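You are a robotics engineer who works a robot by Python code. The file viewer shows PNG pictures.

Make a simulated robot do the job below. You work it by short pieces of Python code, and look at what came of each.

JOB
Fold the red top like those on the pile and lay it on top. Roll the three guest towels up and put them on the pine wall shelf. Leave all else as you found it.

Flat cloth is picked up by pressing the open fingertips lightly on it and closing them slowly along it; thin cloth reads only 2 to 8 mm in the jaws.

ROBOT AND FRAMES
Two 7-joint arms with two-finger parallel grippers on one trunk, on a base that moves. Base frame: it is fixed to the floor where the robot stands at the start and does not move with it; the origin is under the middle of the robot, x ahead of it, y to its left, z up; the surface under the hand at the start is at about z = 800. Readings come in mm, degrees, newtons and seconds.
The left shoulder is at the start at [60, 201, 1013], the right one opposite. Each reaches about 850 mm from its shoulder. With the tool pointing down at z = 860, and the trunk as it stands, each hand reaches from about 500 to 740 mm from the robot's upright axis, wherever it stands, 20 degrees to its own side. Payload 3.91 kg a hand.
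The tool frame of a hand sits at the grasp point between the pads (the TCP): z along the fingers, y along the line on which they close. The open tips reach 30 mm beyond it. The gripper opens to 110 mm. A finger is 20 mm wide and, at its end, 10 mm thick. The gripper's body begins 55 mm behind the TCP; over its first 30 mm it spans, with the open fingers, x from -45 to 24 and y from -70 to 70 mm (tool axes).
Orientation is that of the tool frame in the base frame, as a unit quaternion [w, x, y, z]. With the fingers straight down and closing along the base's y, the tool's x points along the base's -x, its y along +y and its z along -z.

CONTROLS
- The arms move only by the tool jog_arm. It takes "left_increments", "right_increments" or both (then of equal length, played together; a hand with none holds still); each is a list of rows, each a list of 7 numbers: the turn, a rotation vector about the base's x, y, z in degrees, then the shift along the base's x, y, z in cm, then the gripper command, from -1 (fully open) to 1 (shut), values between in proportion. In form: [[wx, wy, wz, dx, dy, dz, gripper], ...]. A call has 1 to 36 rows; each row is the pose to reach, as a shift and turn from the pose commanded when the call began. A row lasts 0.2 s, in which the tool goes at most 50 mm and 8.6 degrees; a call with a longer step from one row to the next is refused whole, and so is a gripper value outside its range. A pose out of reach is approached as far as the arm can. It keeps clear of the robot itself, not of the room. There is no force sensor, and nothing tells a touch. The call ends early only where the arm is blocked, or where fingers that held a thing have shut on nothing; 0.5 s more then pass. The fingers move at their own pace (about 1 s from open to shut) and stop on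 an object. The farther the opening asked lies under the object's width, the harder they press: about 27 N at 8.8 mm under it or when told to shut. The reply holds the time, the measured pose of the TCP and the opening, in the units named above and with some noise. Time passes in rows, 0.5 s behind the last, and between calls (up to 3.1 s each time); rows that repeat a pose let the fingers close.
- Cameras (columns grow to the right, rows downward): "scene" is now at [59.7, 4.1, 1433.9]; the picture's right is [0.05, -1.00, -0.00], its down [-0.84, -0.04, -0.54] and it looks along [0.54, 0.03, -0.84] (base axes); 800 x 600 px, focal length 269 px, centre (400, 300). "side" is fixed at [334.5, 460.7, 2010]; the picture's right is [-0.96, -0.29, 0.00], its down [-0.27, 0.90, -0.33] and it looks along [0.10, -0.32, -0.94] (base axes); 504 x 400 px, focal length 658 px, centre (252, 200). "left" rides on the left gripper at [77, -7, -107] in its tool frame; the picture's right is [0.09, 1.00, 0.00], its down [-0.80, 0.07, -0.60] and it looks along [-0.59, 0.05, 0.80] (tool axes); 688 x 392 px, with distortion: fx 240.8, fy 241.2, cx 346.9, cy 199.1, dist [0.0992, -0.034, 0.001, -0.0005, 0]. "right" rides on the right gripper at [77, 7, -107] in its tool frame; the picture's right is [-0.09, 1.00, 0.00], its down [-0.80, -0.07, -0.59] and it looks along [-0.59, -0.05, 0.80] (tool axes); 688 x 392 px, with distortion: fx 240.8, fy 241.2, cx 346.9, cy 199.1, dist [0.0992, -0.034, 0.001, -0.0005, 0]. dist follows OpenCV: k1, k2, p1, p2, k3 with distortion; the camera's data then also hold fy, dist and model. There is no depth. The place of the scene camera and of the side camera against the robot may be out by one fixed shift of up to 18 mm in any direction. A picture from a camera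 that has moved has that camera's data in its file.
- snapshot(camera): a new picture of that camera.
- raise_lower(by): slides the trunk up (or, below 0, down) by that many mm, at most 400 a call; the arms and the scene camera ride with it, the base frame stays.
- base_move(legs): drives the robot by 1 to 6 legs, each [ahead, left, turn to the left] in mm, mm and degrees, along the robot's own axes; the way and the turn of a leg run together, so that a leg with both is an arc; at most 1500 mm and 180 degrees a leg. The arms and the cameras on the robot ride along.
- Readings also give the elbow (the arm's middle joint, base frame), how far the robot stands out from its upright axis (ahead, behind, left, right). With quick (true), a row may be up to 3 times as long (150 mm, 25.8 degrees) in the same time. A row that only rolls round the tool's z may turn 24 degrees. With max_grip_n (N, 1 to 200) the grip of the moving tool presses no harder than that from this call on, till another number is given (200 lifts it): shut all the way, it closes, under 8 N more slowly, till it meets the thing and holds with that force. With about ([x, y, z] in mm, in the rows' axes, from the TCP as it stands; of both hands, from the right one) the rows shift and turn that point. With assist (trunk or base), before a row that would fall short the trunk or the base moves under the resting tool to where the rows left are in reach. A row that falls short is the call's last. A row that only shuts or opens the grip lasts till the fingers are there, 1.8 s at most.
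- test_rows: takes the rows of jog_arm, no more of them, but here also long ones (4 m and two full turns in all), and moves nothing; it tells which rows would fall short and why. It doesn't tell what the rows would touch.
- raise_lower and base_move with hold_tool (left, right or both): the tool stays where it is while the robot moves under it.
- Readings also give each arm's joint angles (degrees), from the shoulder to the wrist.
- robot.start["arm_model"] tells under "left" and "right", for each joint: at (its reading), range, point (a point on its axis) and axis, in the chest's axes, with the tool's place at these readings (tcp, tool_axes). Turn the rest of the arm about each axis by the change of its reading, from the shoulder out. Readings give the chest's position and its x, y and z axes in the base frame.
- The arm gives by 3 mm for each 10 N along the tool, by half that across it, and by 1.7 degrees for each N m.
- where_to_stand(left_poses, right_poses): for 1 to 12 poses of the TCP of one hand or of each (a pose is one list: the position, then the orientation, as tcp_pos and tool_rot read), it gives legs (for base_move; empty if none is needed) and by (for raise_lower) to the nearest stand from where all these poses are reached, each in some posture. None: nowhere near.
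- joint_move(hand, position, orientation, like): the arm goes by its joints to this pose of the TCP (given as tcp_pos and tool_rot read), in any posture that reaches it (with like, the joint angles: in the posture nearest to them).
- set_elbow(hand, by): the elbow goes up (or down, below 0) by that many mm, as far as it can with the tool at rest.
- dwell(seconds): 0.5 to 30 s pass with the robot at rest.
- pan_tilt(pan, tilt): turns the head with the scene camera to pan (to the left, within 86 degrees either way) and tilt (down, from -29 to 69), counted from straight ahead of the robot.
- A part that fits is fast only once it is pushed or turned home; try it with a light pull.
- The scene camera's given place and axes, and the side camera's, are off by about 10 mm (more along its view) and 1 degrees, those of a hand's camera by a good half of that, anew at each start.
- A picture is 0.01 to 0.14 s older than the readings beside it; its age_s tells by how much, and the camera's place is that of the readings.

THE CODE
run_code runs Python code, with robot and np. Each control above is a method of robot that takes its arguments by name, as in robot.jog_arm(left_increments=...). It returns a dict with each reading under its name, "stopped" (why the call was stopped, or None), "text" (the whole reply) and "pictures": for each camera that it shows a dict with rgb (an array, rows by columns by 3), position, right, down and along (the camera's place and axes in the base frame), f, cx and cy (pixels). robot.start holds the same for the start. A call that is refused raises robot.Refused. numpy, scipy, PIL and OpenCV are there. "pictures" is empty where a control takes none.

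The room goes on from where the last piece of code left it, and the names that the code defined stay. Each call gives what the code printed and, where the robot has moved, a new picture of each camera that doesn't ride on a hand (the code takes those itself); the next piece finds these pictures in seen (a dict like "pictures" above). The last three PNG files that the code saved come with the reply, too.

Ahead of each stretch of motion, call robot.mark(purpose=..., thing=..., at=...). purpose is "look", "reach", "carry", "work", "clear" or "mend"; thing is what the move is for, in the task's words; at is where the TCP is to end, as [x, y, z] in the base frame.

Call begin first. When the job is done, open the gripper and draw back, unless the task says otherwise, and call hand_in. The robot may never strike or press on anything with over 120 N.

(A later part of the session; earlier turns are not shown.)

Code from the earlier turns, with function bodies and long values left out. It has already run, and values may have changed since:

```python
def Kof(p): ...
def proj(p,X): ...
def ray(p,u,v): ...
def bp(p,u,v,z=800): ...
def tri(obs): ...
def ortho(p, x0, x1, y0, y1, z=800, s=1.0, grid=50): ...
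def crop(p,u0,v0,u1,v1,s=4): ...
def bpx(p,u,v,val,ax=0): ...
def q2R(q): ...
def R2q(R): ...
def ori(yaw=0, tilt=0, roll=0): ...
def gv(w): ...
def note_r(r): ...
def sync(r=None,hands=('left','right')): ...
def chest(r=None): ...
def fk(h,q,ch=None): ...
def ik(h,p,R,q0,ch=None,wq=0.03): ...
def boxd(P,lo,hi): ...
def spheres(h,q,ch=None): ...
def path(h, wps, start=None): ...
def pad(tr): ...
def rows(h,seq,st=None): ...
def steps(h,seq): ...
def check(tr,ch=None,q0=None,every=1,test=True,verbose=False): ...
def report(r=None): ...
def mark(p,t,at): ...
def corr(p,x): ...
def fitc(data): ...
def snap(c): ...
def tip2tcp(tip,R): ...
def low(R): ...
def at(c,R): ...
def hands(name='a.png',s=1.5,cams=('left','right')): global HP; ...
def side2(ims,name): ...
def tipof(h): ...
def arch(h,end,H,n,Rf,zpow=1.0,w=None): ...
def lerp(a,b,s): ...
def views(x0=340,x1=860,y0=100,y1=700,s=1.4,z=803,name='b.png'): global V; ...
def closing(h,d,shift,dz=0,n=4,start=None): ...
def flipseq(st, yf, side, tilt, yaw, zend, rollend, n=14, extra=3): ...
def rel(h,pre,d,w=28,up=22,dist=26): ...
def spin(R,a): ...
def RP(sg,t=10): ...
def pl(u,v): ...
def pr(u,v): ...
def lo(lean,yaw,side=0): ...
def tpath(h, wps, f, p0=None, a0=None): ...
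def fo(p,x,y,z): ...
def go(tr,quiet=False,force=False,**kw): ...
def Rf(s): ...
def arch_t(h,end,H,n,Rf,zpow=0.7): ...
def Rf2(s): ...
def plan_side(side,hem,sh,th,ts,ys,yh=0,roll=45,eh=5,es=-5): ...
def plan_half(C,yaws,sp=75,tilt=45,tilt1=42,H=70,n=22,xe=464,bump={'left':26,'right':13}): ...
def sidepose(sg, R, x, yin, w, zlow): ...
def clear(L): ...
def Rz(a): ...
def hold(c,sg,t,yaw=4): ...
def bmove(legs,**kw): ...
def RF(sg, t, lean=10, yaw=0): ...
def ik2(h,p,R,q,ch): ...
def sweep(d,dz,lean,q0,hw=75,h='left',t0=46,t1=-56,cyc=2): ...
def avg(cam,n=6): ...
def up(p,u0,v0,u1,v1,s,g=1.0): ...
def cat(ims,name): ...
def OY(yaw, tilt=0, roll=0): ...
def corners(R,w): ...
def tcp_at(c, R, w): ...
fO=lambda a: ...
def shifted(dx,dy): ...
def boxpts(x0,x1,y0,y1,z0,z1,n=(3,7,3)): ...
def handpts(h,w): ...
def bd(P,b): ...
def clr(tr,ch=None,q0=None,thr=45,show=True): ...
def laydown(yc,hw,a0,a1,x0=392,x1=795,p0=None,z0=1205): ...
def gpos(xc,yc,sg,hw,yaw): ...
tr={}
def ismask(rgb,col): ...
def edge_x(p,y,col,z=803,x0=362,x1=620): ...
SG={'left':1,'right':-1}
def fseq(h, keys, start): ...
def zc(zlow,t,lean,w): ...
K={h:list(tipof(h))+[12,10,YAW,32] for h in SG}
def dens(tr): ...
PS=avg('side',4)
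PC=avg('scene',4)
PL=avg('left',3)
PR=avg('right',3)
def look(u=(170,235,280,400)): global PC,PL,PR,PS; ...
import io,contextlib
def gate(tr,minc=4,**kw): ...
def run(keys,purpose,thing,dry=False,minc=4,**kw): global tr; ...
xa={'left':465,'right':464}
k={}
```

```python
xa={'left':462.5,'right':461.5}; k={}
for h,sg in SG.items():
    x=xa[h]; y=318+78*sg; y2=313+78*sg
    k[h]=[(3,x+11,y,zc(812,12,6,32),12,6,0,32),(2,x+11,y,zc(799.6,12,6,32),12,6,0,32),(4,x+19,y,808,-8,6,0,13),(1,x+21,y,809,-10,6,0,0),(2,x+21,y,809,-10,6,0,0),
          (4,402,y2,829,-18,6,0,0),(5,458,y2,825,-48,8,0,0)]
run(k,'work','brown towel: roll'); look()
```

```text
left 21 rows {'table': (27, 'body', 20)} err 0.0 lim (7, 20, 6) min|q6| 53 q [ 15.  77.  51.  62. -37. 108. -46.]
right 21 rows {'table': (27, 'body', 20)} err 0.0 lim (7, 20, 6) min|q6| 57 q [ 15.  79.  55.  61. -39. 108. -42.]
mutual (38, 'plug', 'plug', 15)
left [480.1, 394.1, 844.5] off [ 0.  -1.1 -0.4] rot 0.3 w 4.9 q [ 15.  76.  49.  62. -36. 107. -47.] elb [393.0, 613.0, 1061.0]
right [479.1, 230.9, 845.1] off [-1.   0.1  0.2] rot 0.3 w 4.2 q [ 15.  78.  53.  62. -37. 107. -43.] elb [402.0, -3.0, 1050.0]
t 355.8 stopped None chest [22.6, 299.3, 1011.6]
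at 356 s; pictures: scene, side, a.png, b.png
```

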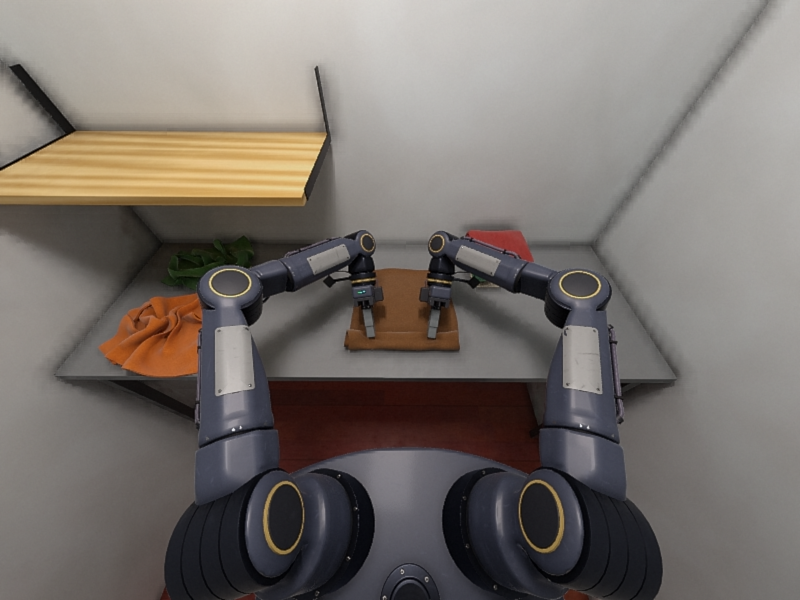

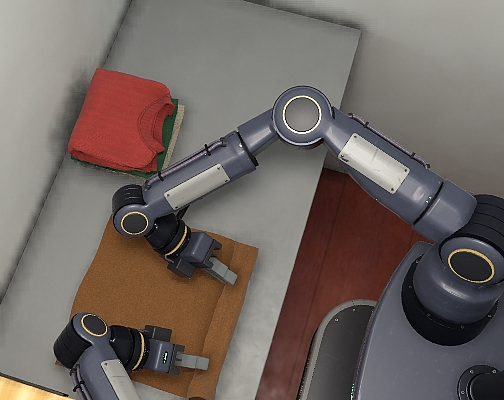

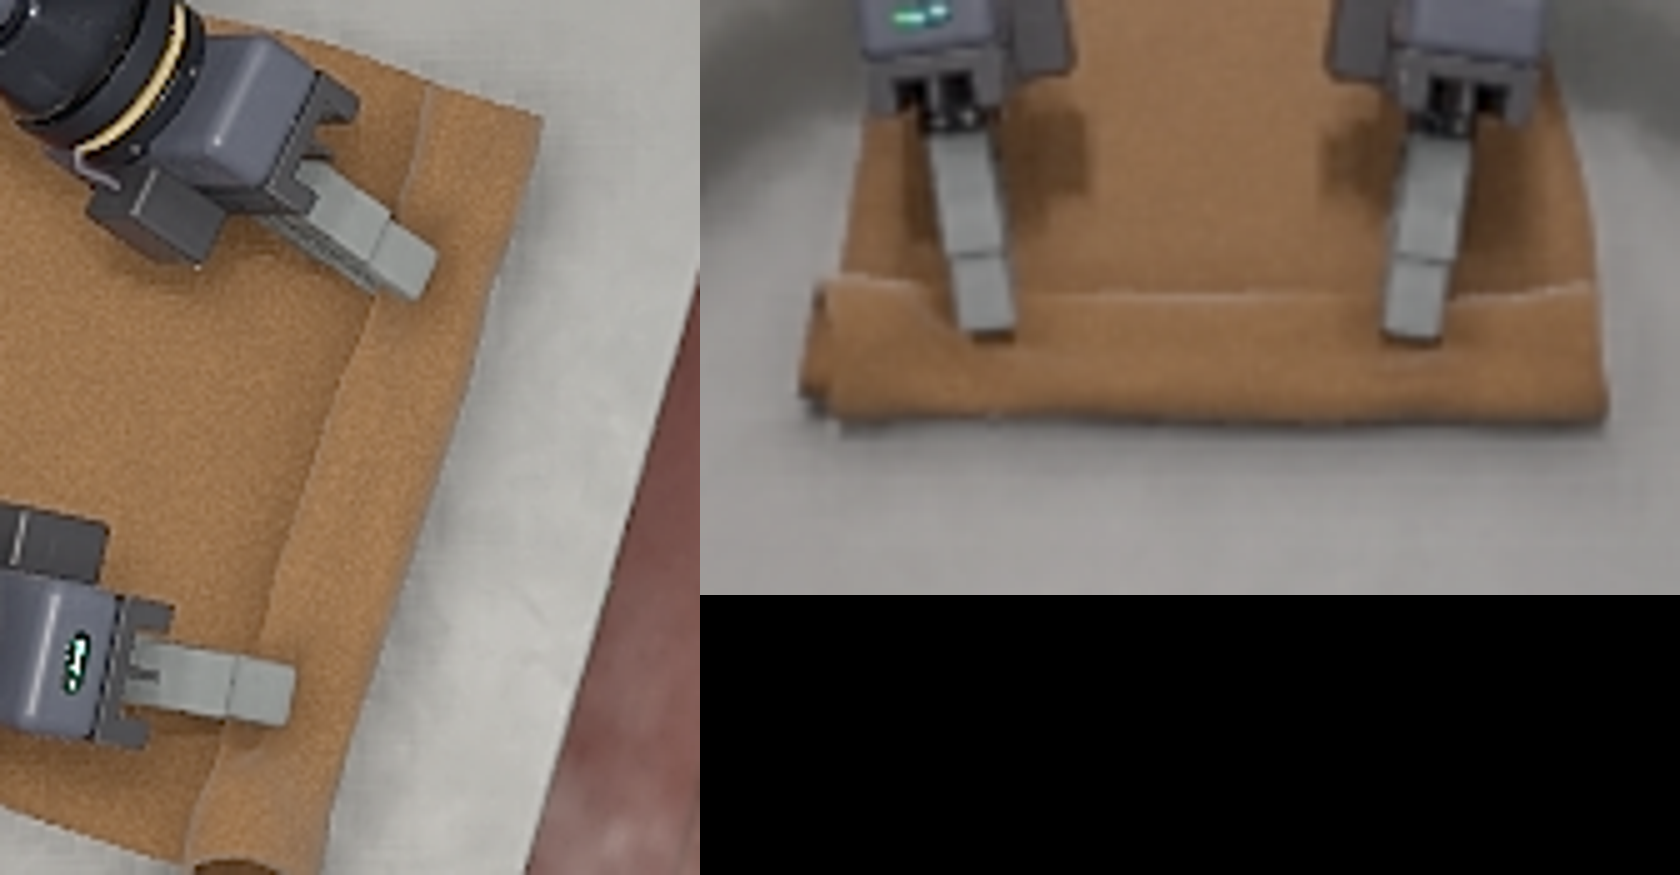

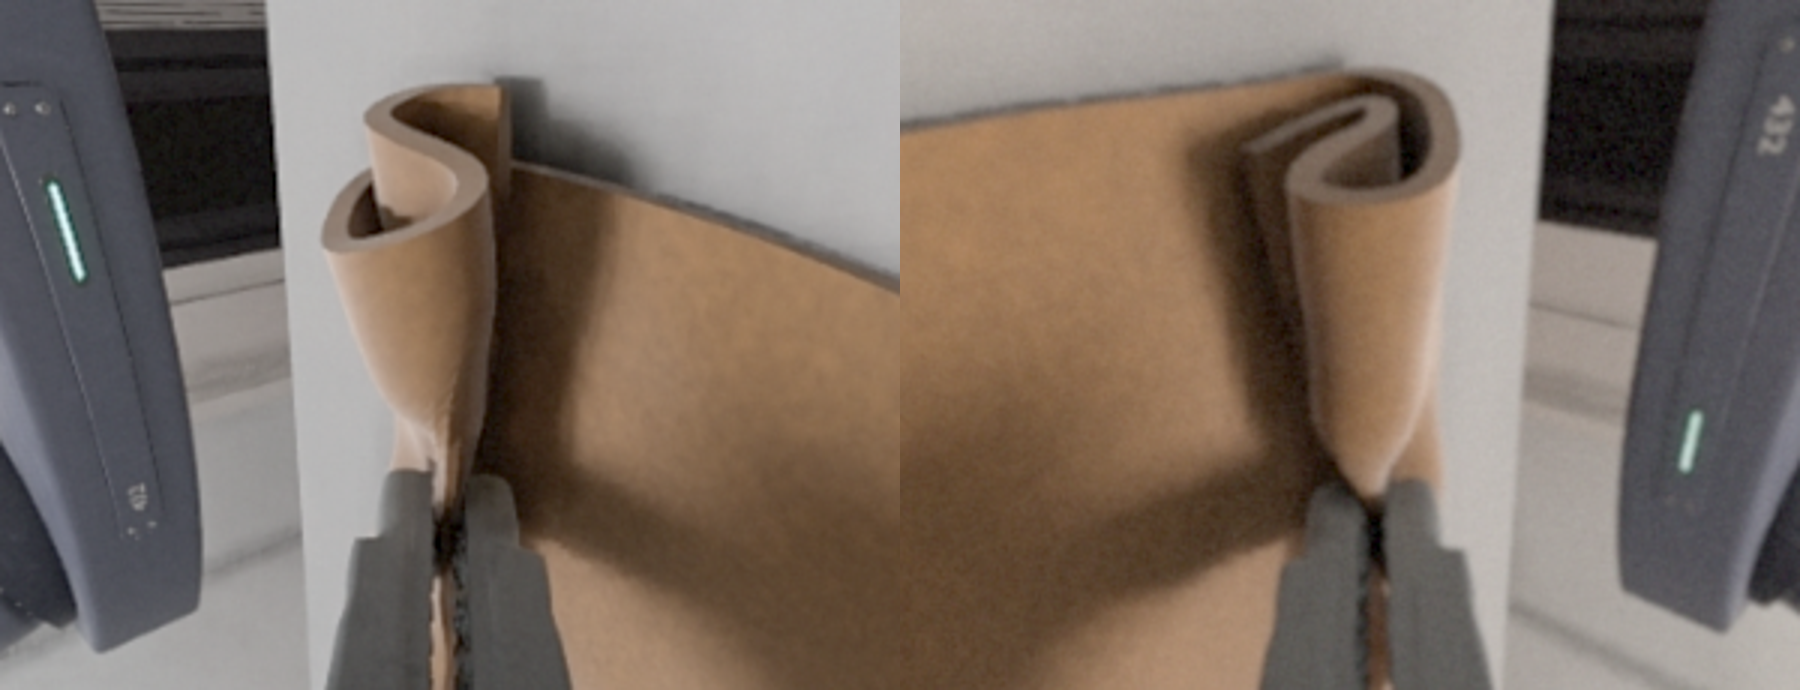

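```python
k={h:[(1,465,313+78*sg,821,-48,8,0,0),(2,468,313+78*sg,820.5,-46,8,0,16),(3,492,313+78*sg,823,-34,8,0,18),(3,482,313+78*sg,852,-14,8,0,40),(4,447,313+78*sg,856,14,14,0,52)] for h,sg in SG.items()}
run(k,'work','brown towel: roll'); look()
```

```text
left 13 rows {'shelf': (17, 'fore', 7), 'table': (23, 'body', 0)} err 0.0 lim (6, 0, 6) min|q6| 47 q [ 32.  42.  59. 120. -70.  47. -23.]
right 13 rows {'table': (23, 'body', 0)} err 0.0 lim (7, 0, 6) min|q6| 51 q [ 30.  45.  62. 120. -75.  51. -16.]
mutual (47, 'plug', 'plug', 8)
left [441.1, 397.9, 883.9] off [ 1.1 -0.4 -0.3] rot 0.1 w 52.1 q [ 32.  41.  58. 120. -70.  46. -24.] elb [264.0, 700.0, 1212.0]
right [439.7, 227.8, 883.8] off [-0.3  0.1 -0.4] rot 0.2 w 52.1 q [ 30.  45.  61. 120. -74.  50. -16.] elb [290.0, -93.0, 1197.0]
t 359.0 stopped None chest [22.2, 299.3, 1011.8]
at 359 s; pictures: scene, side, a.png, b.png
```

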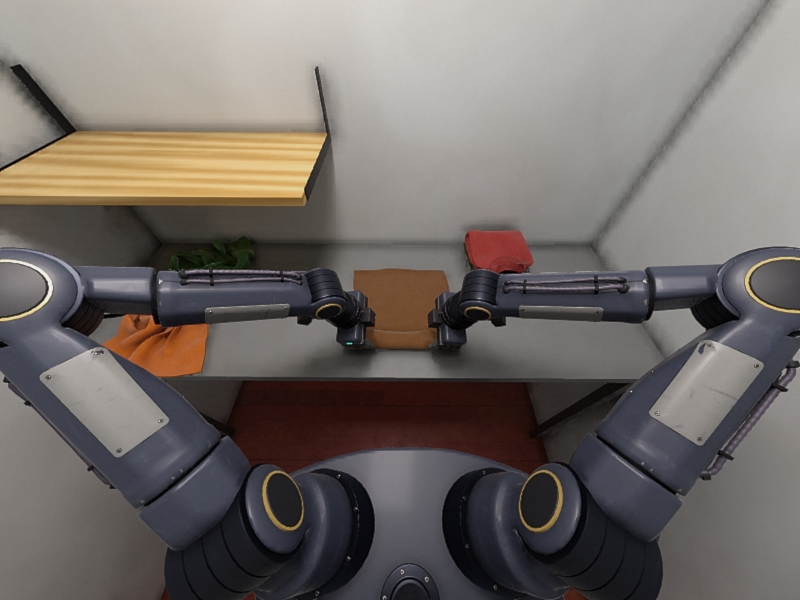

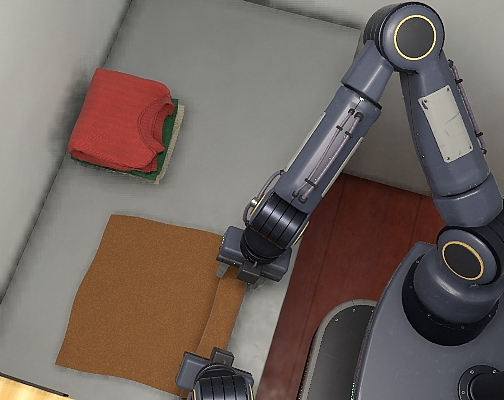

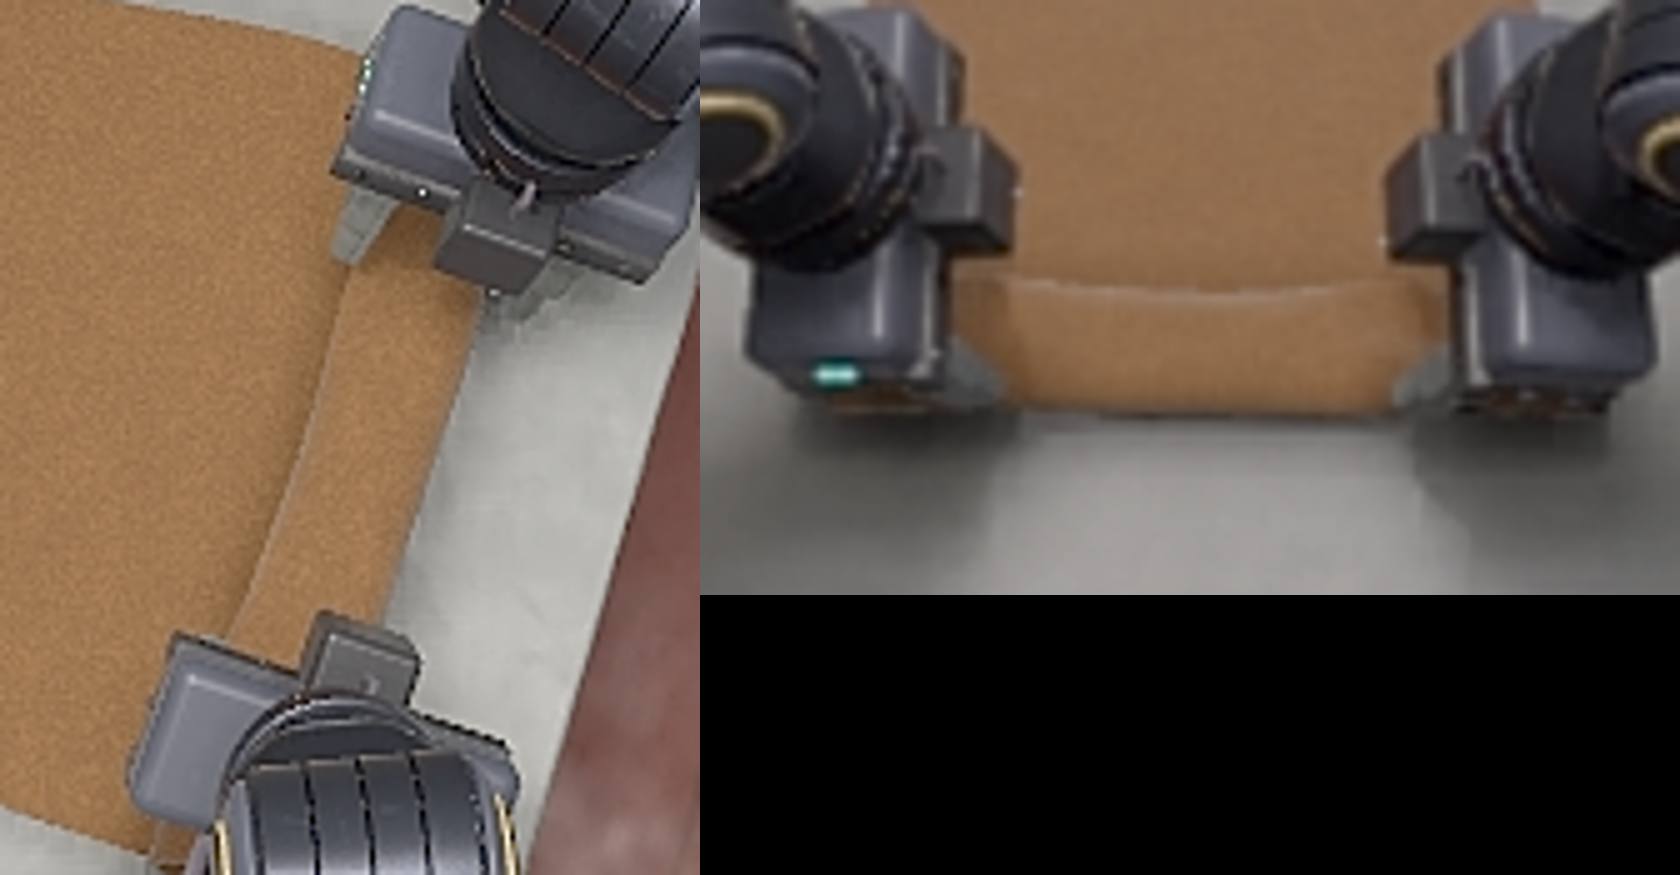

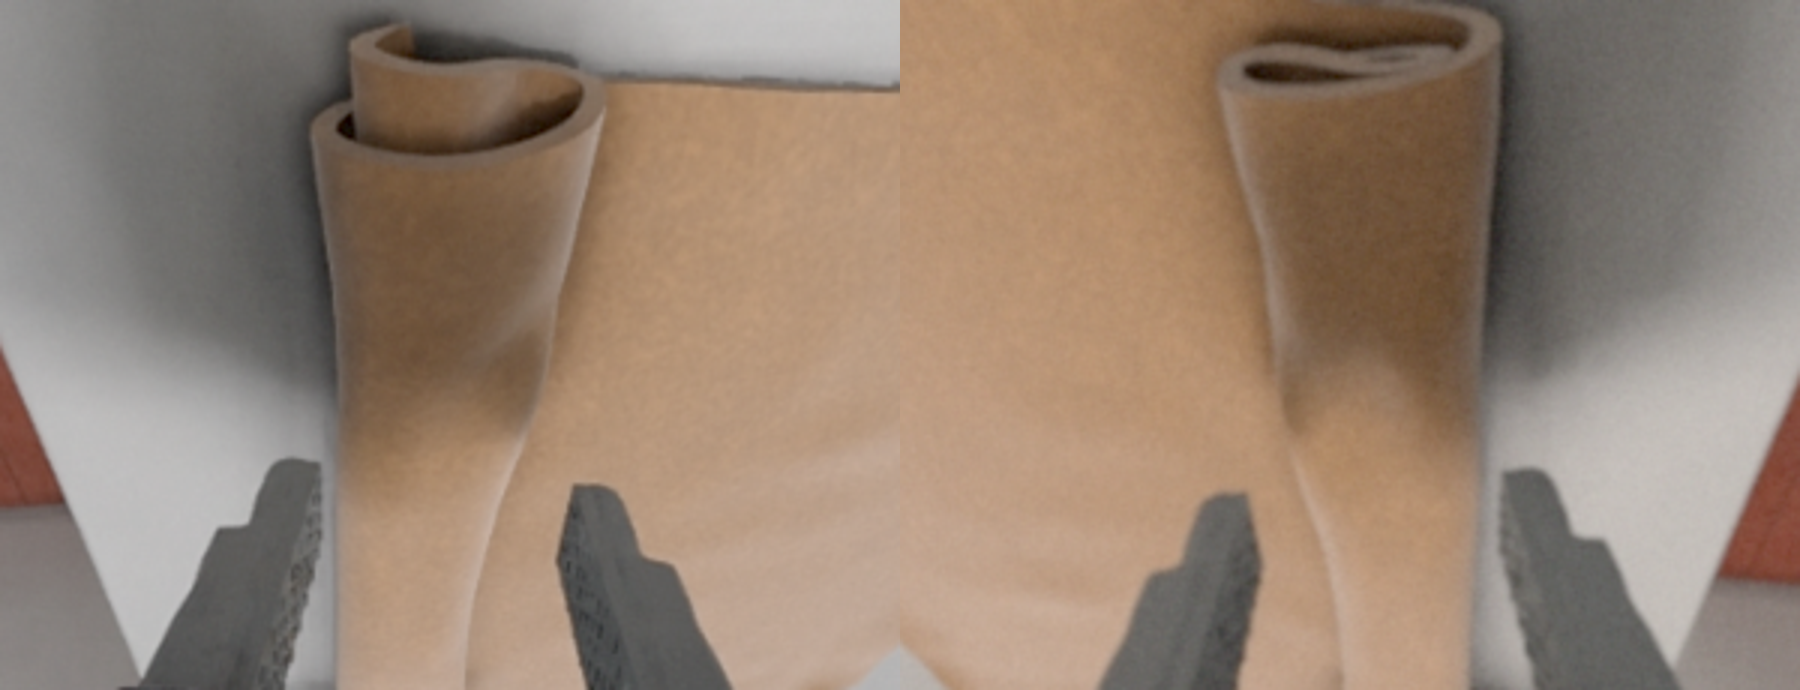

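```python
def rear(p,ys,col,z): return [edge_x(p,y,col,z) for y in ys]
print(rear(PL,(440,415,391,370),'brown',812),rear(PR,(255,235,210,185),'brown',812))
def flipkeys(xa,yc,yc2,w0,bite,zup,zdn,adv,xb=402,hw=78,t0=15,yaw=0,wend=10):
    k={}
    for h,sg in SG.items():
        x=xa[h]-3+w0/2; y=yc+hw*sg; y2=yc2+hw*sg; z0=zc(799.8,t0,6,w0)
        k[h]=[(2,x,y,z0+16,t0,6,yaw,w0),(2,x,y,z0,t0,6,yaw,w0),(4,x+bite*.85,y,810,-8,6,yaw,max(13,wend+4)),(1,x+bite,y,811,-10,6,yaw,0),(1,x+bite,y,811,-10,6,yaw,0),
              (4,xb,y2,zup,-18,6,0,0),(5,xb+adv,y2,zdn,-48,8,0,0)]
    return k
xa={'left':np.mean(rear(PL,(400,391,382),'brown',812)),'right':np.mean(rear(PR,(245,235,225),'brown',812))}; print(xa)
k=flipkeys(xa,313,313,38,12,836,828,56)
run(k,'work','brown towel: roll'); look()
```

```text
[np.float64(430.5), np.float64(433.5), np.float64(433.5), np.float64(432.0)] [np.float64(430.0), np.float64(430.5), np.float64(431.0), np.float64(429.5)]
{'left': np.float64(433.5), 'right': np.float64(431.0)}
left 19 rows {} err 0.0 lim (7, 18, 6) min|q6| 49 q [ 15.  76.  50.  62. -36. 108. -46.]
right 19 rows {} err 0.0 lim (7, 18, 6) min|q6| 53 q [ 15.  78.  54.  61. -38. 108. -42.]
mutual (38, 'plug', 'plug', 13)
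left [480.7, 394.2, 847.5] off [ 0.6 -1.  -0.4] rot 0.4 w 9.5 q [ 14.  75.  47.  62. -34. 107. -48.] elb [393.0, 610.0, 1068.0]
right [479.9, 230.7, 848.2] off [-0.2 -0.1  0.3] rot 0.1 w 8.7 q [ 14.  76.  50.  62. -35. 107. -44.] elb [402.0, -0.0, 1059.0]
t 363.2 stopped None chest [23.2, 299.4, 1011.8]
at 363 s; pictures: scene, side, a.png, b.png
```

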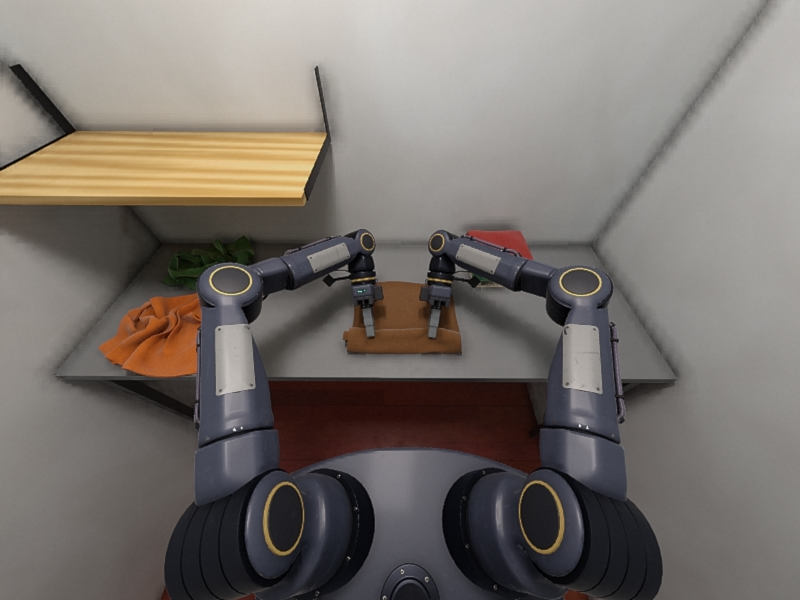

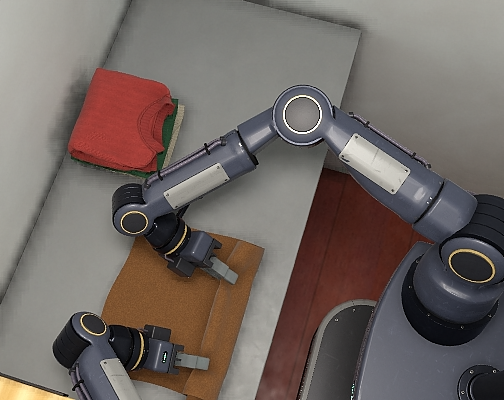

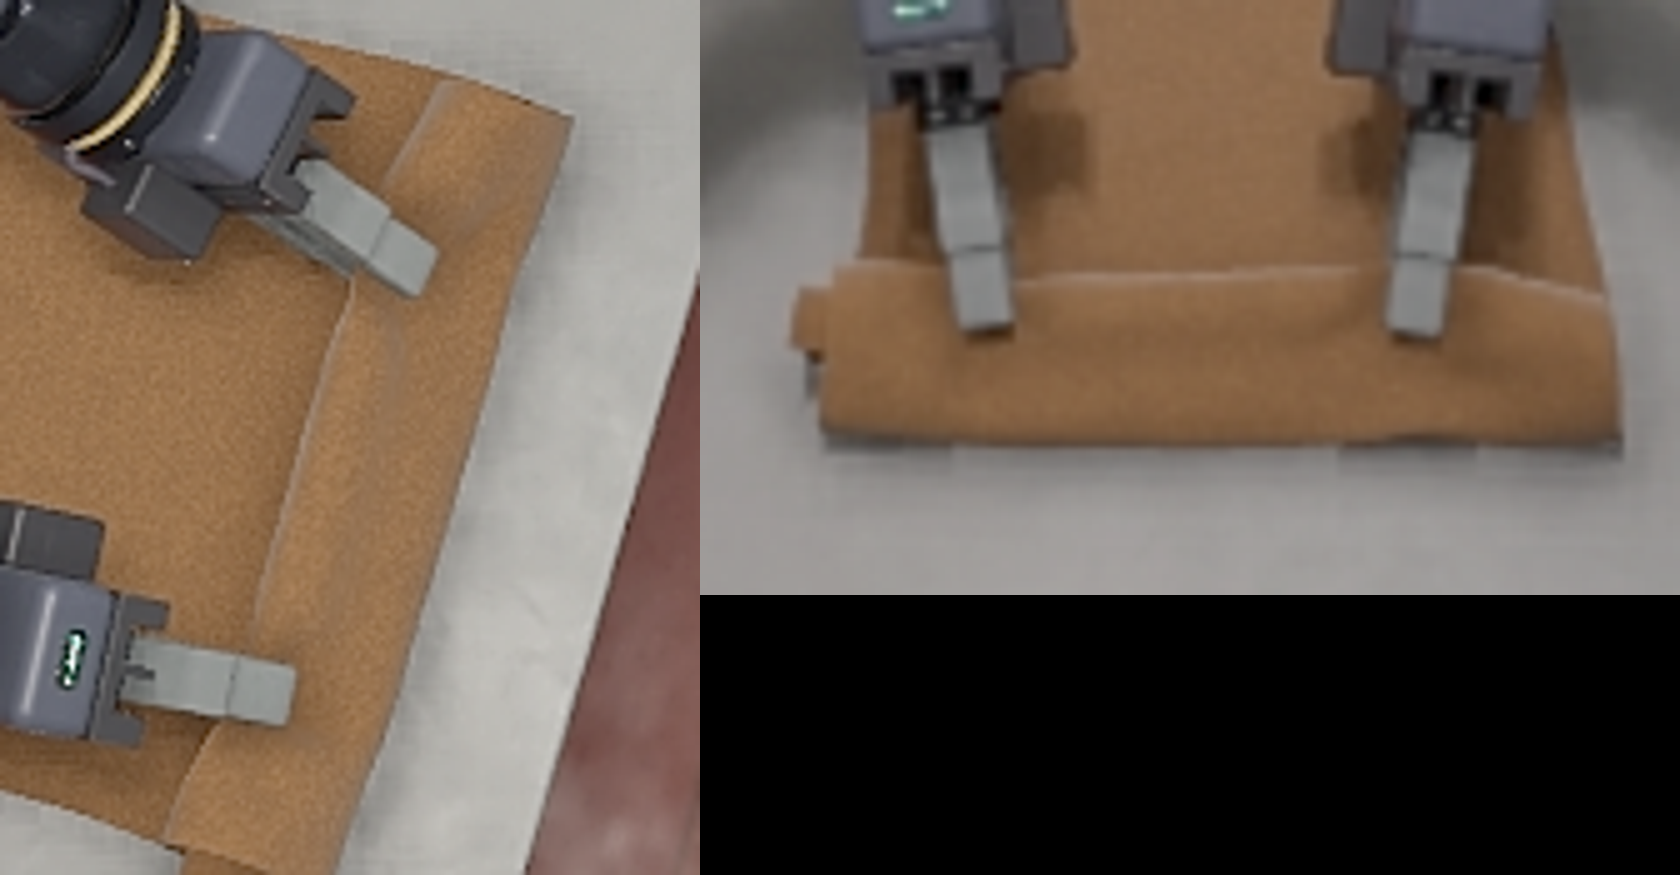

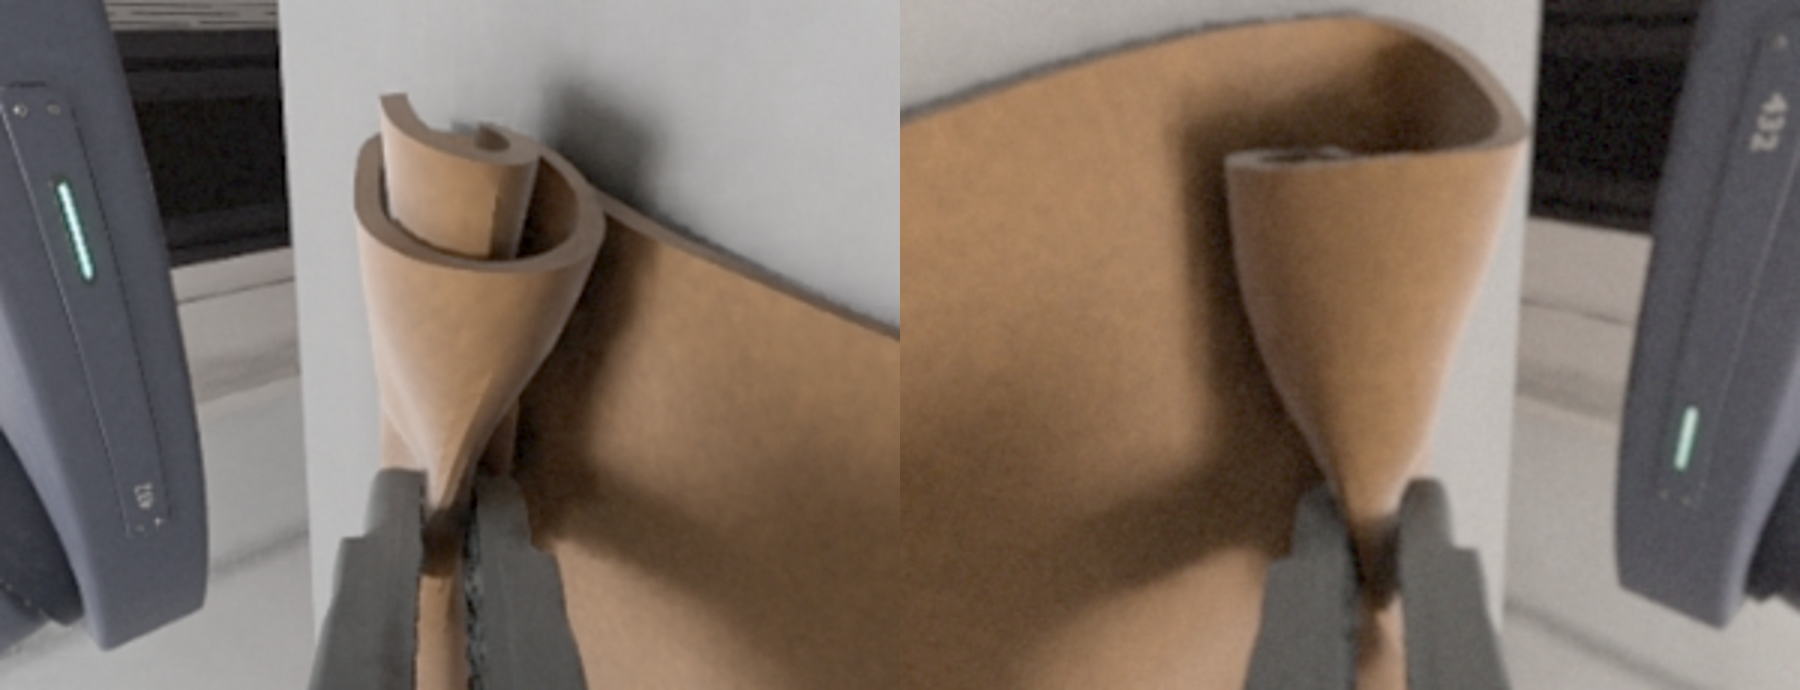

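```python
k={h:[(3,438,307+78*sg,826,-50,8,0,0)] for h,sg in SG.items()}
run(k,'work','brown towel: roll'); look()
views(380,740,120,500,2.2,805,'v.png')
```

```text
left 3 rows {'table': (24, 'body', 2)} err 0.0 lim (8, 0, 6) min|q6| 99 q [ 15.  75.  47.  66. -32. 106. -45.]
right 3 rows {'table': (24, 'body', 2)} err 0.0 lim (9, 0, 6) min|q6| 99 q [ 16.  76.  50.  67. -34. 106. -42.]
mutual (47, 'plug', 'plug', 2)
left [461.2, 388.0, 844.4] off [ 0.4 -1.2 -0.7] rot 0.1 w 9.5 q [ 15.  74.  47.  67. -32. 105. -45.] elb [391.0, 616.0, 1067.0]
right [460.1, 225.0, 845.4] off [-0.7  0.2  0.3] rot 0.2 w 8.7 q [ 17.  76.  52.  68. -35. 106. -41.] elb [397.0, -16.0, 1055.0]
t 364.3 stopped None chest [22.8, 299.2, 1011.7]
at 364 s; pictures: scene, side, a.png, b.png, v.png
```

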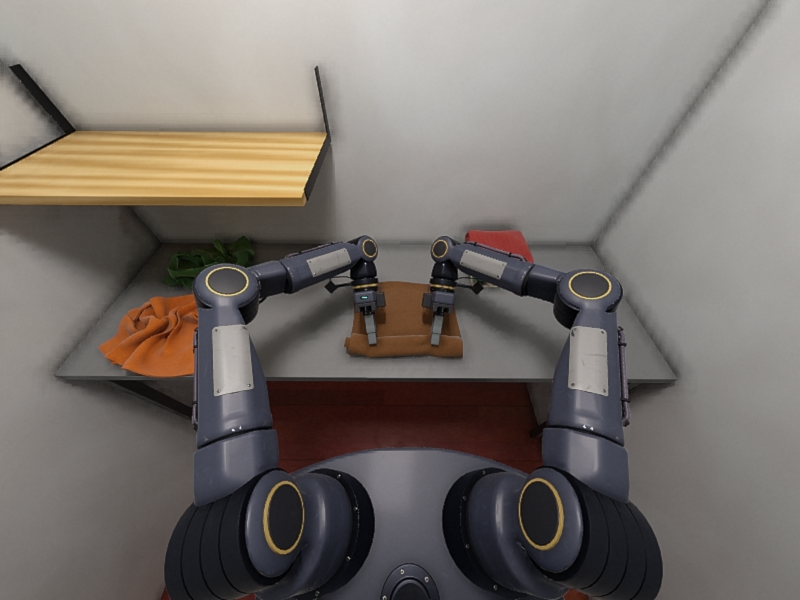

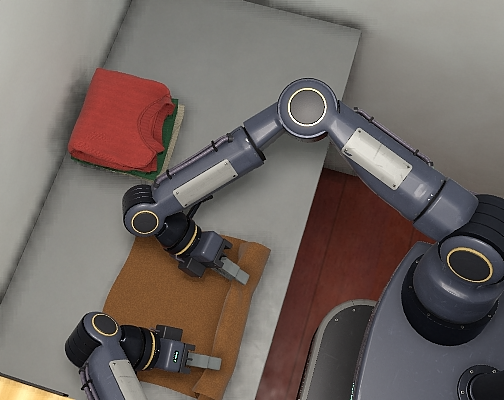

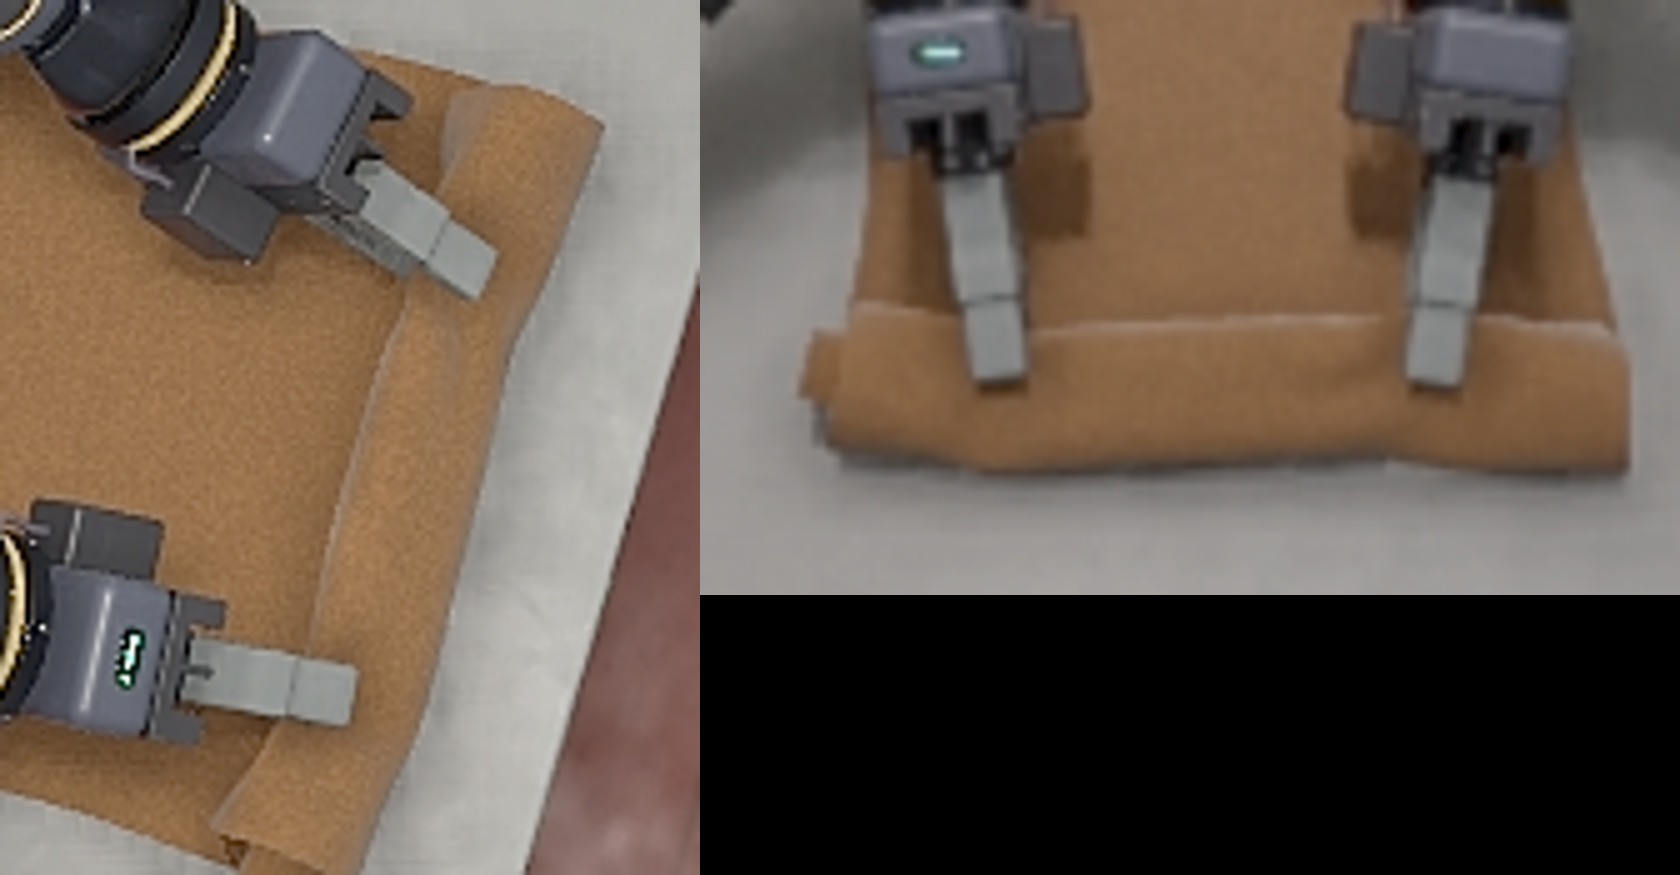

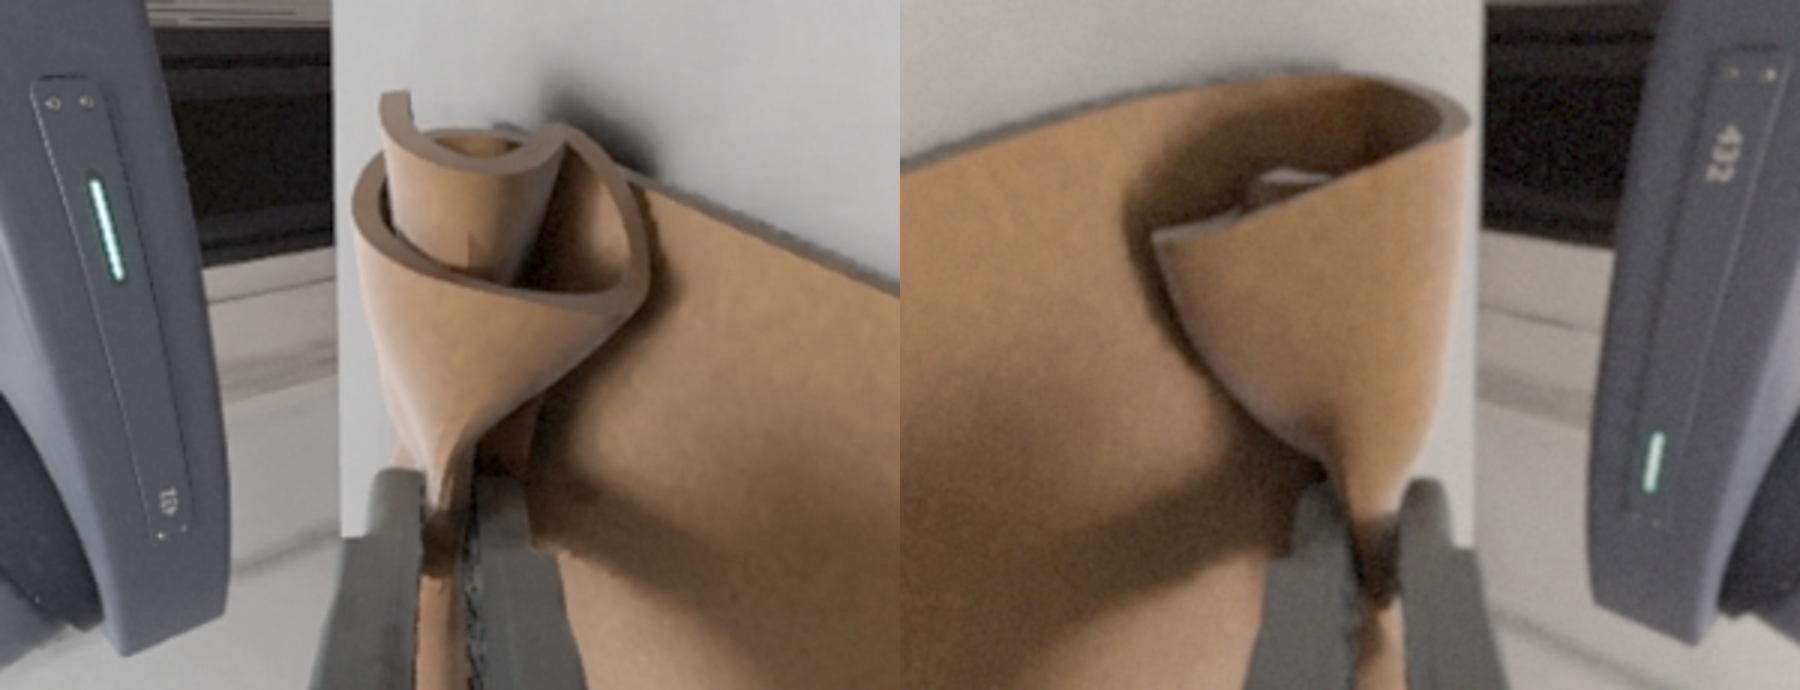

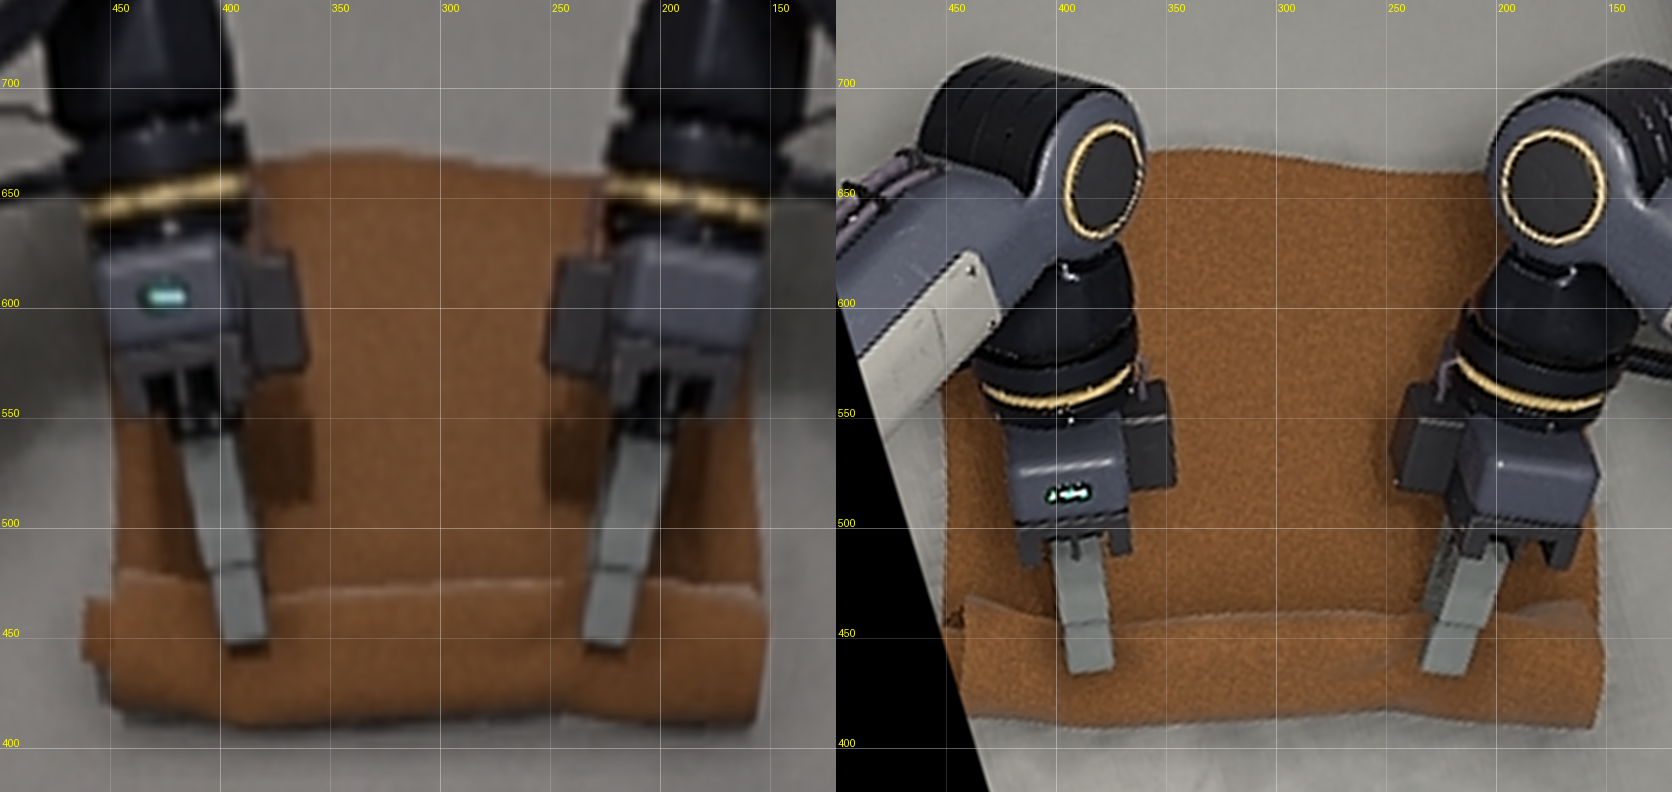

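```python
def relkeys(x,yc,z,hw=78,wo=20,xh=None,zh=866,wh=56):
    xh=xh or x-5
    return {h:[(2,x+8,yc+hw*sg,z-2,-48,8,0,wo-2),(1,x+14,yc+hw*sg,z-1,-44,8,0,wo),(3,x+44,yc+hw*sg,z+2,-32,8,0,wo+2),(3,x+38,yc+hw*sg,zh-4,-12,8,0,44),(4,xh,yc+hw*sg,zh,15,14,0,wh)] for h,sg in SG.items()}
k=relkeys(442,305,826)
run(k,'work','brown towel: roll'); look()
print(rear(PL,(430,405,383,365),'brown',816),rear(PR,(250,227,205,180),'brown',816))
```

```text
left 13 rows {'shelf': (17, 'fore', 7), 'table': (24, 'body', 0)} err 0.0 lim (9, 0, 6) min|q6| 44 q [ 29.  37.  57. 122. -68.  44. -22.]
right 13 rows {'table': (24, 'body', 0)} err 0.0 lim (9, 1, 6) min|q6| 49 q [ 32.  42.  63. 123. -73.  49. -17.]
mutual (47, 'plug', 'plug', 8)
left [429.8, 389.4, 893.6] off [ 0.3 -0.9 -0.5] rot 0.3 w 55.9 q [ 29.  37.  57. 122. -68.  43. -22.] elb [255.0, 689.0, 1230.0]
right [429.5, 219.4, 894.4] off [ 0.  -0.3  0.3] rot 0.2 w 55.9 q [ 31.  40.  60. 123. -71.  47. -18.] elb [269.0, -93.0, 1218.0]
t 367.4 stopped None chest [21.5, 299.2, 1011.4]
[np.float64(428.0), np.float64(426.0), np.float64(424.5), np.float64(424.0)] [np.float64(421.5), np.float64(421.5), np.float64(422.5), np.float64(421.5)]
at 367 s; pictures: scene, side, a.png, b.png
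```

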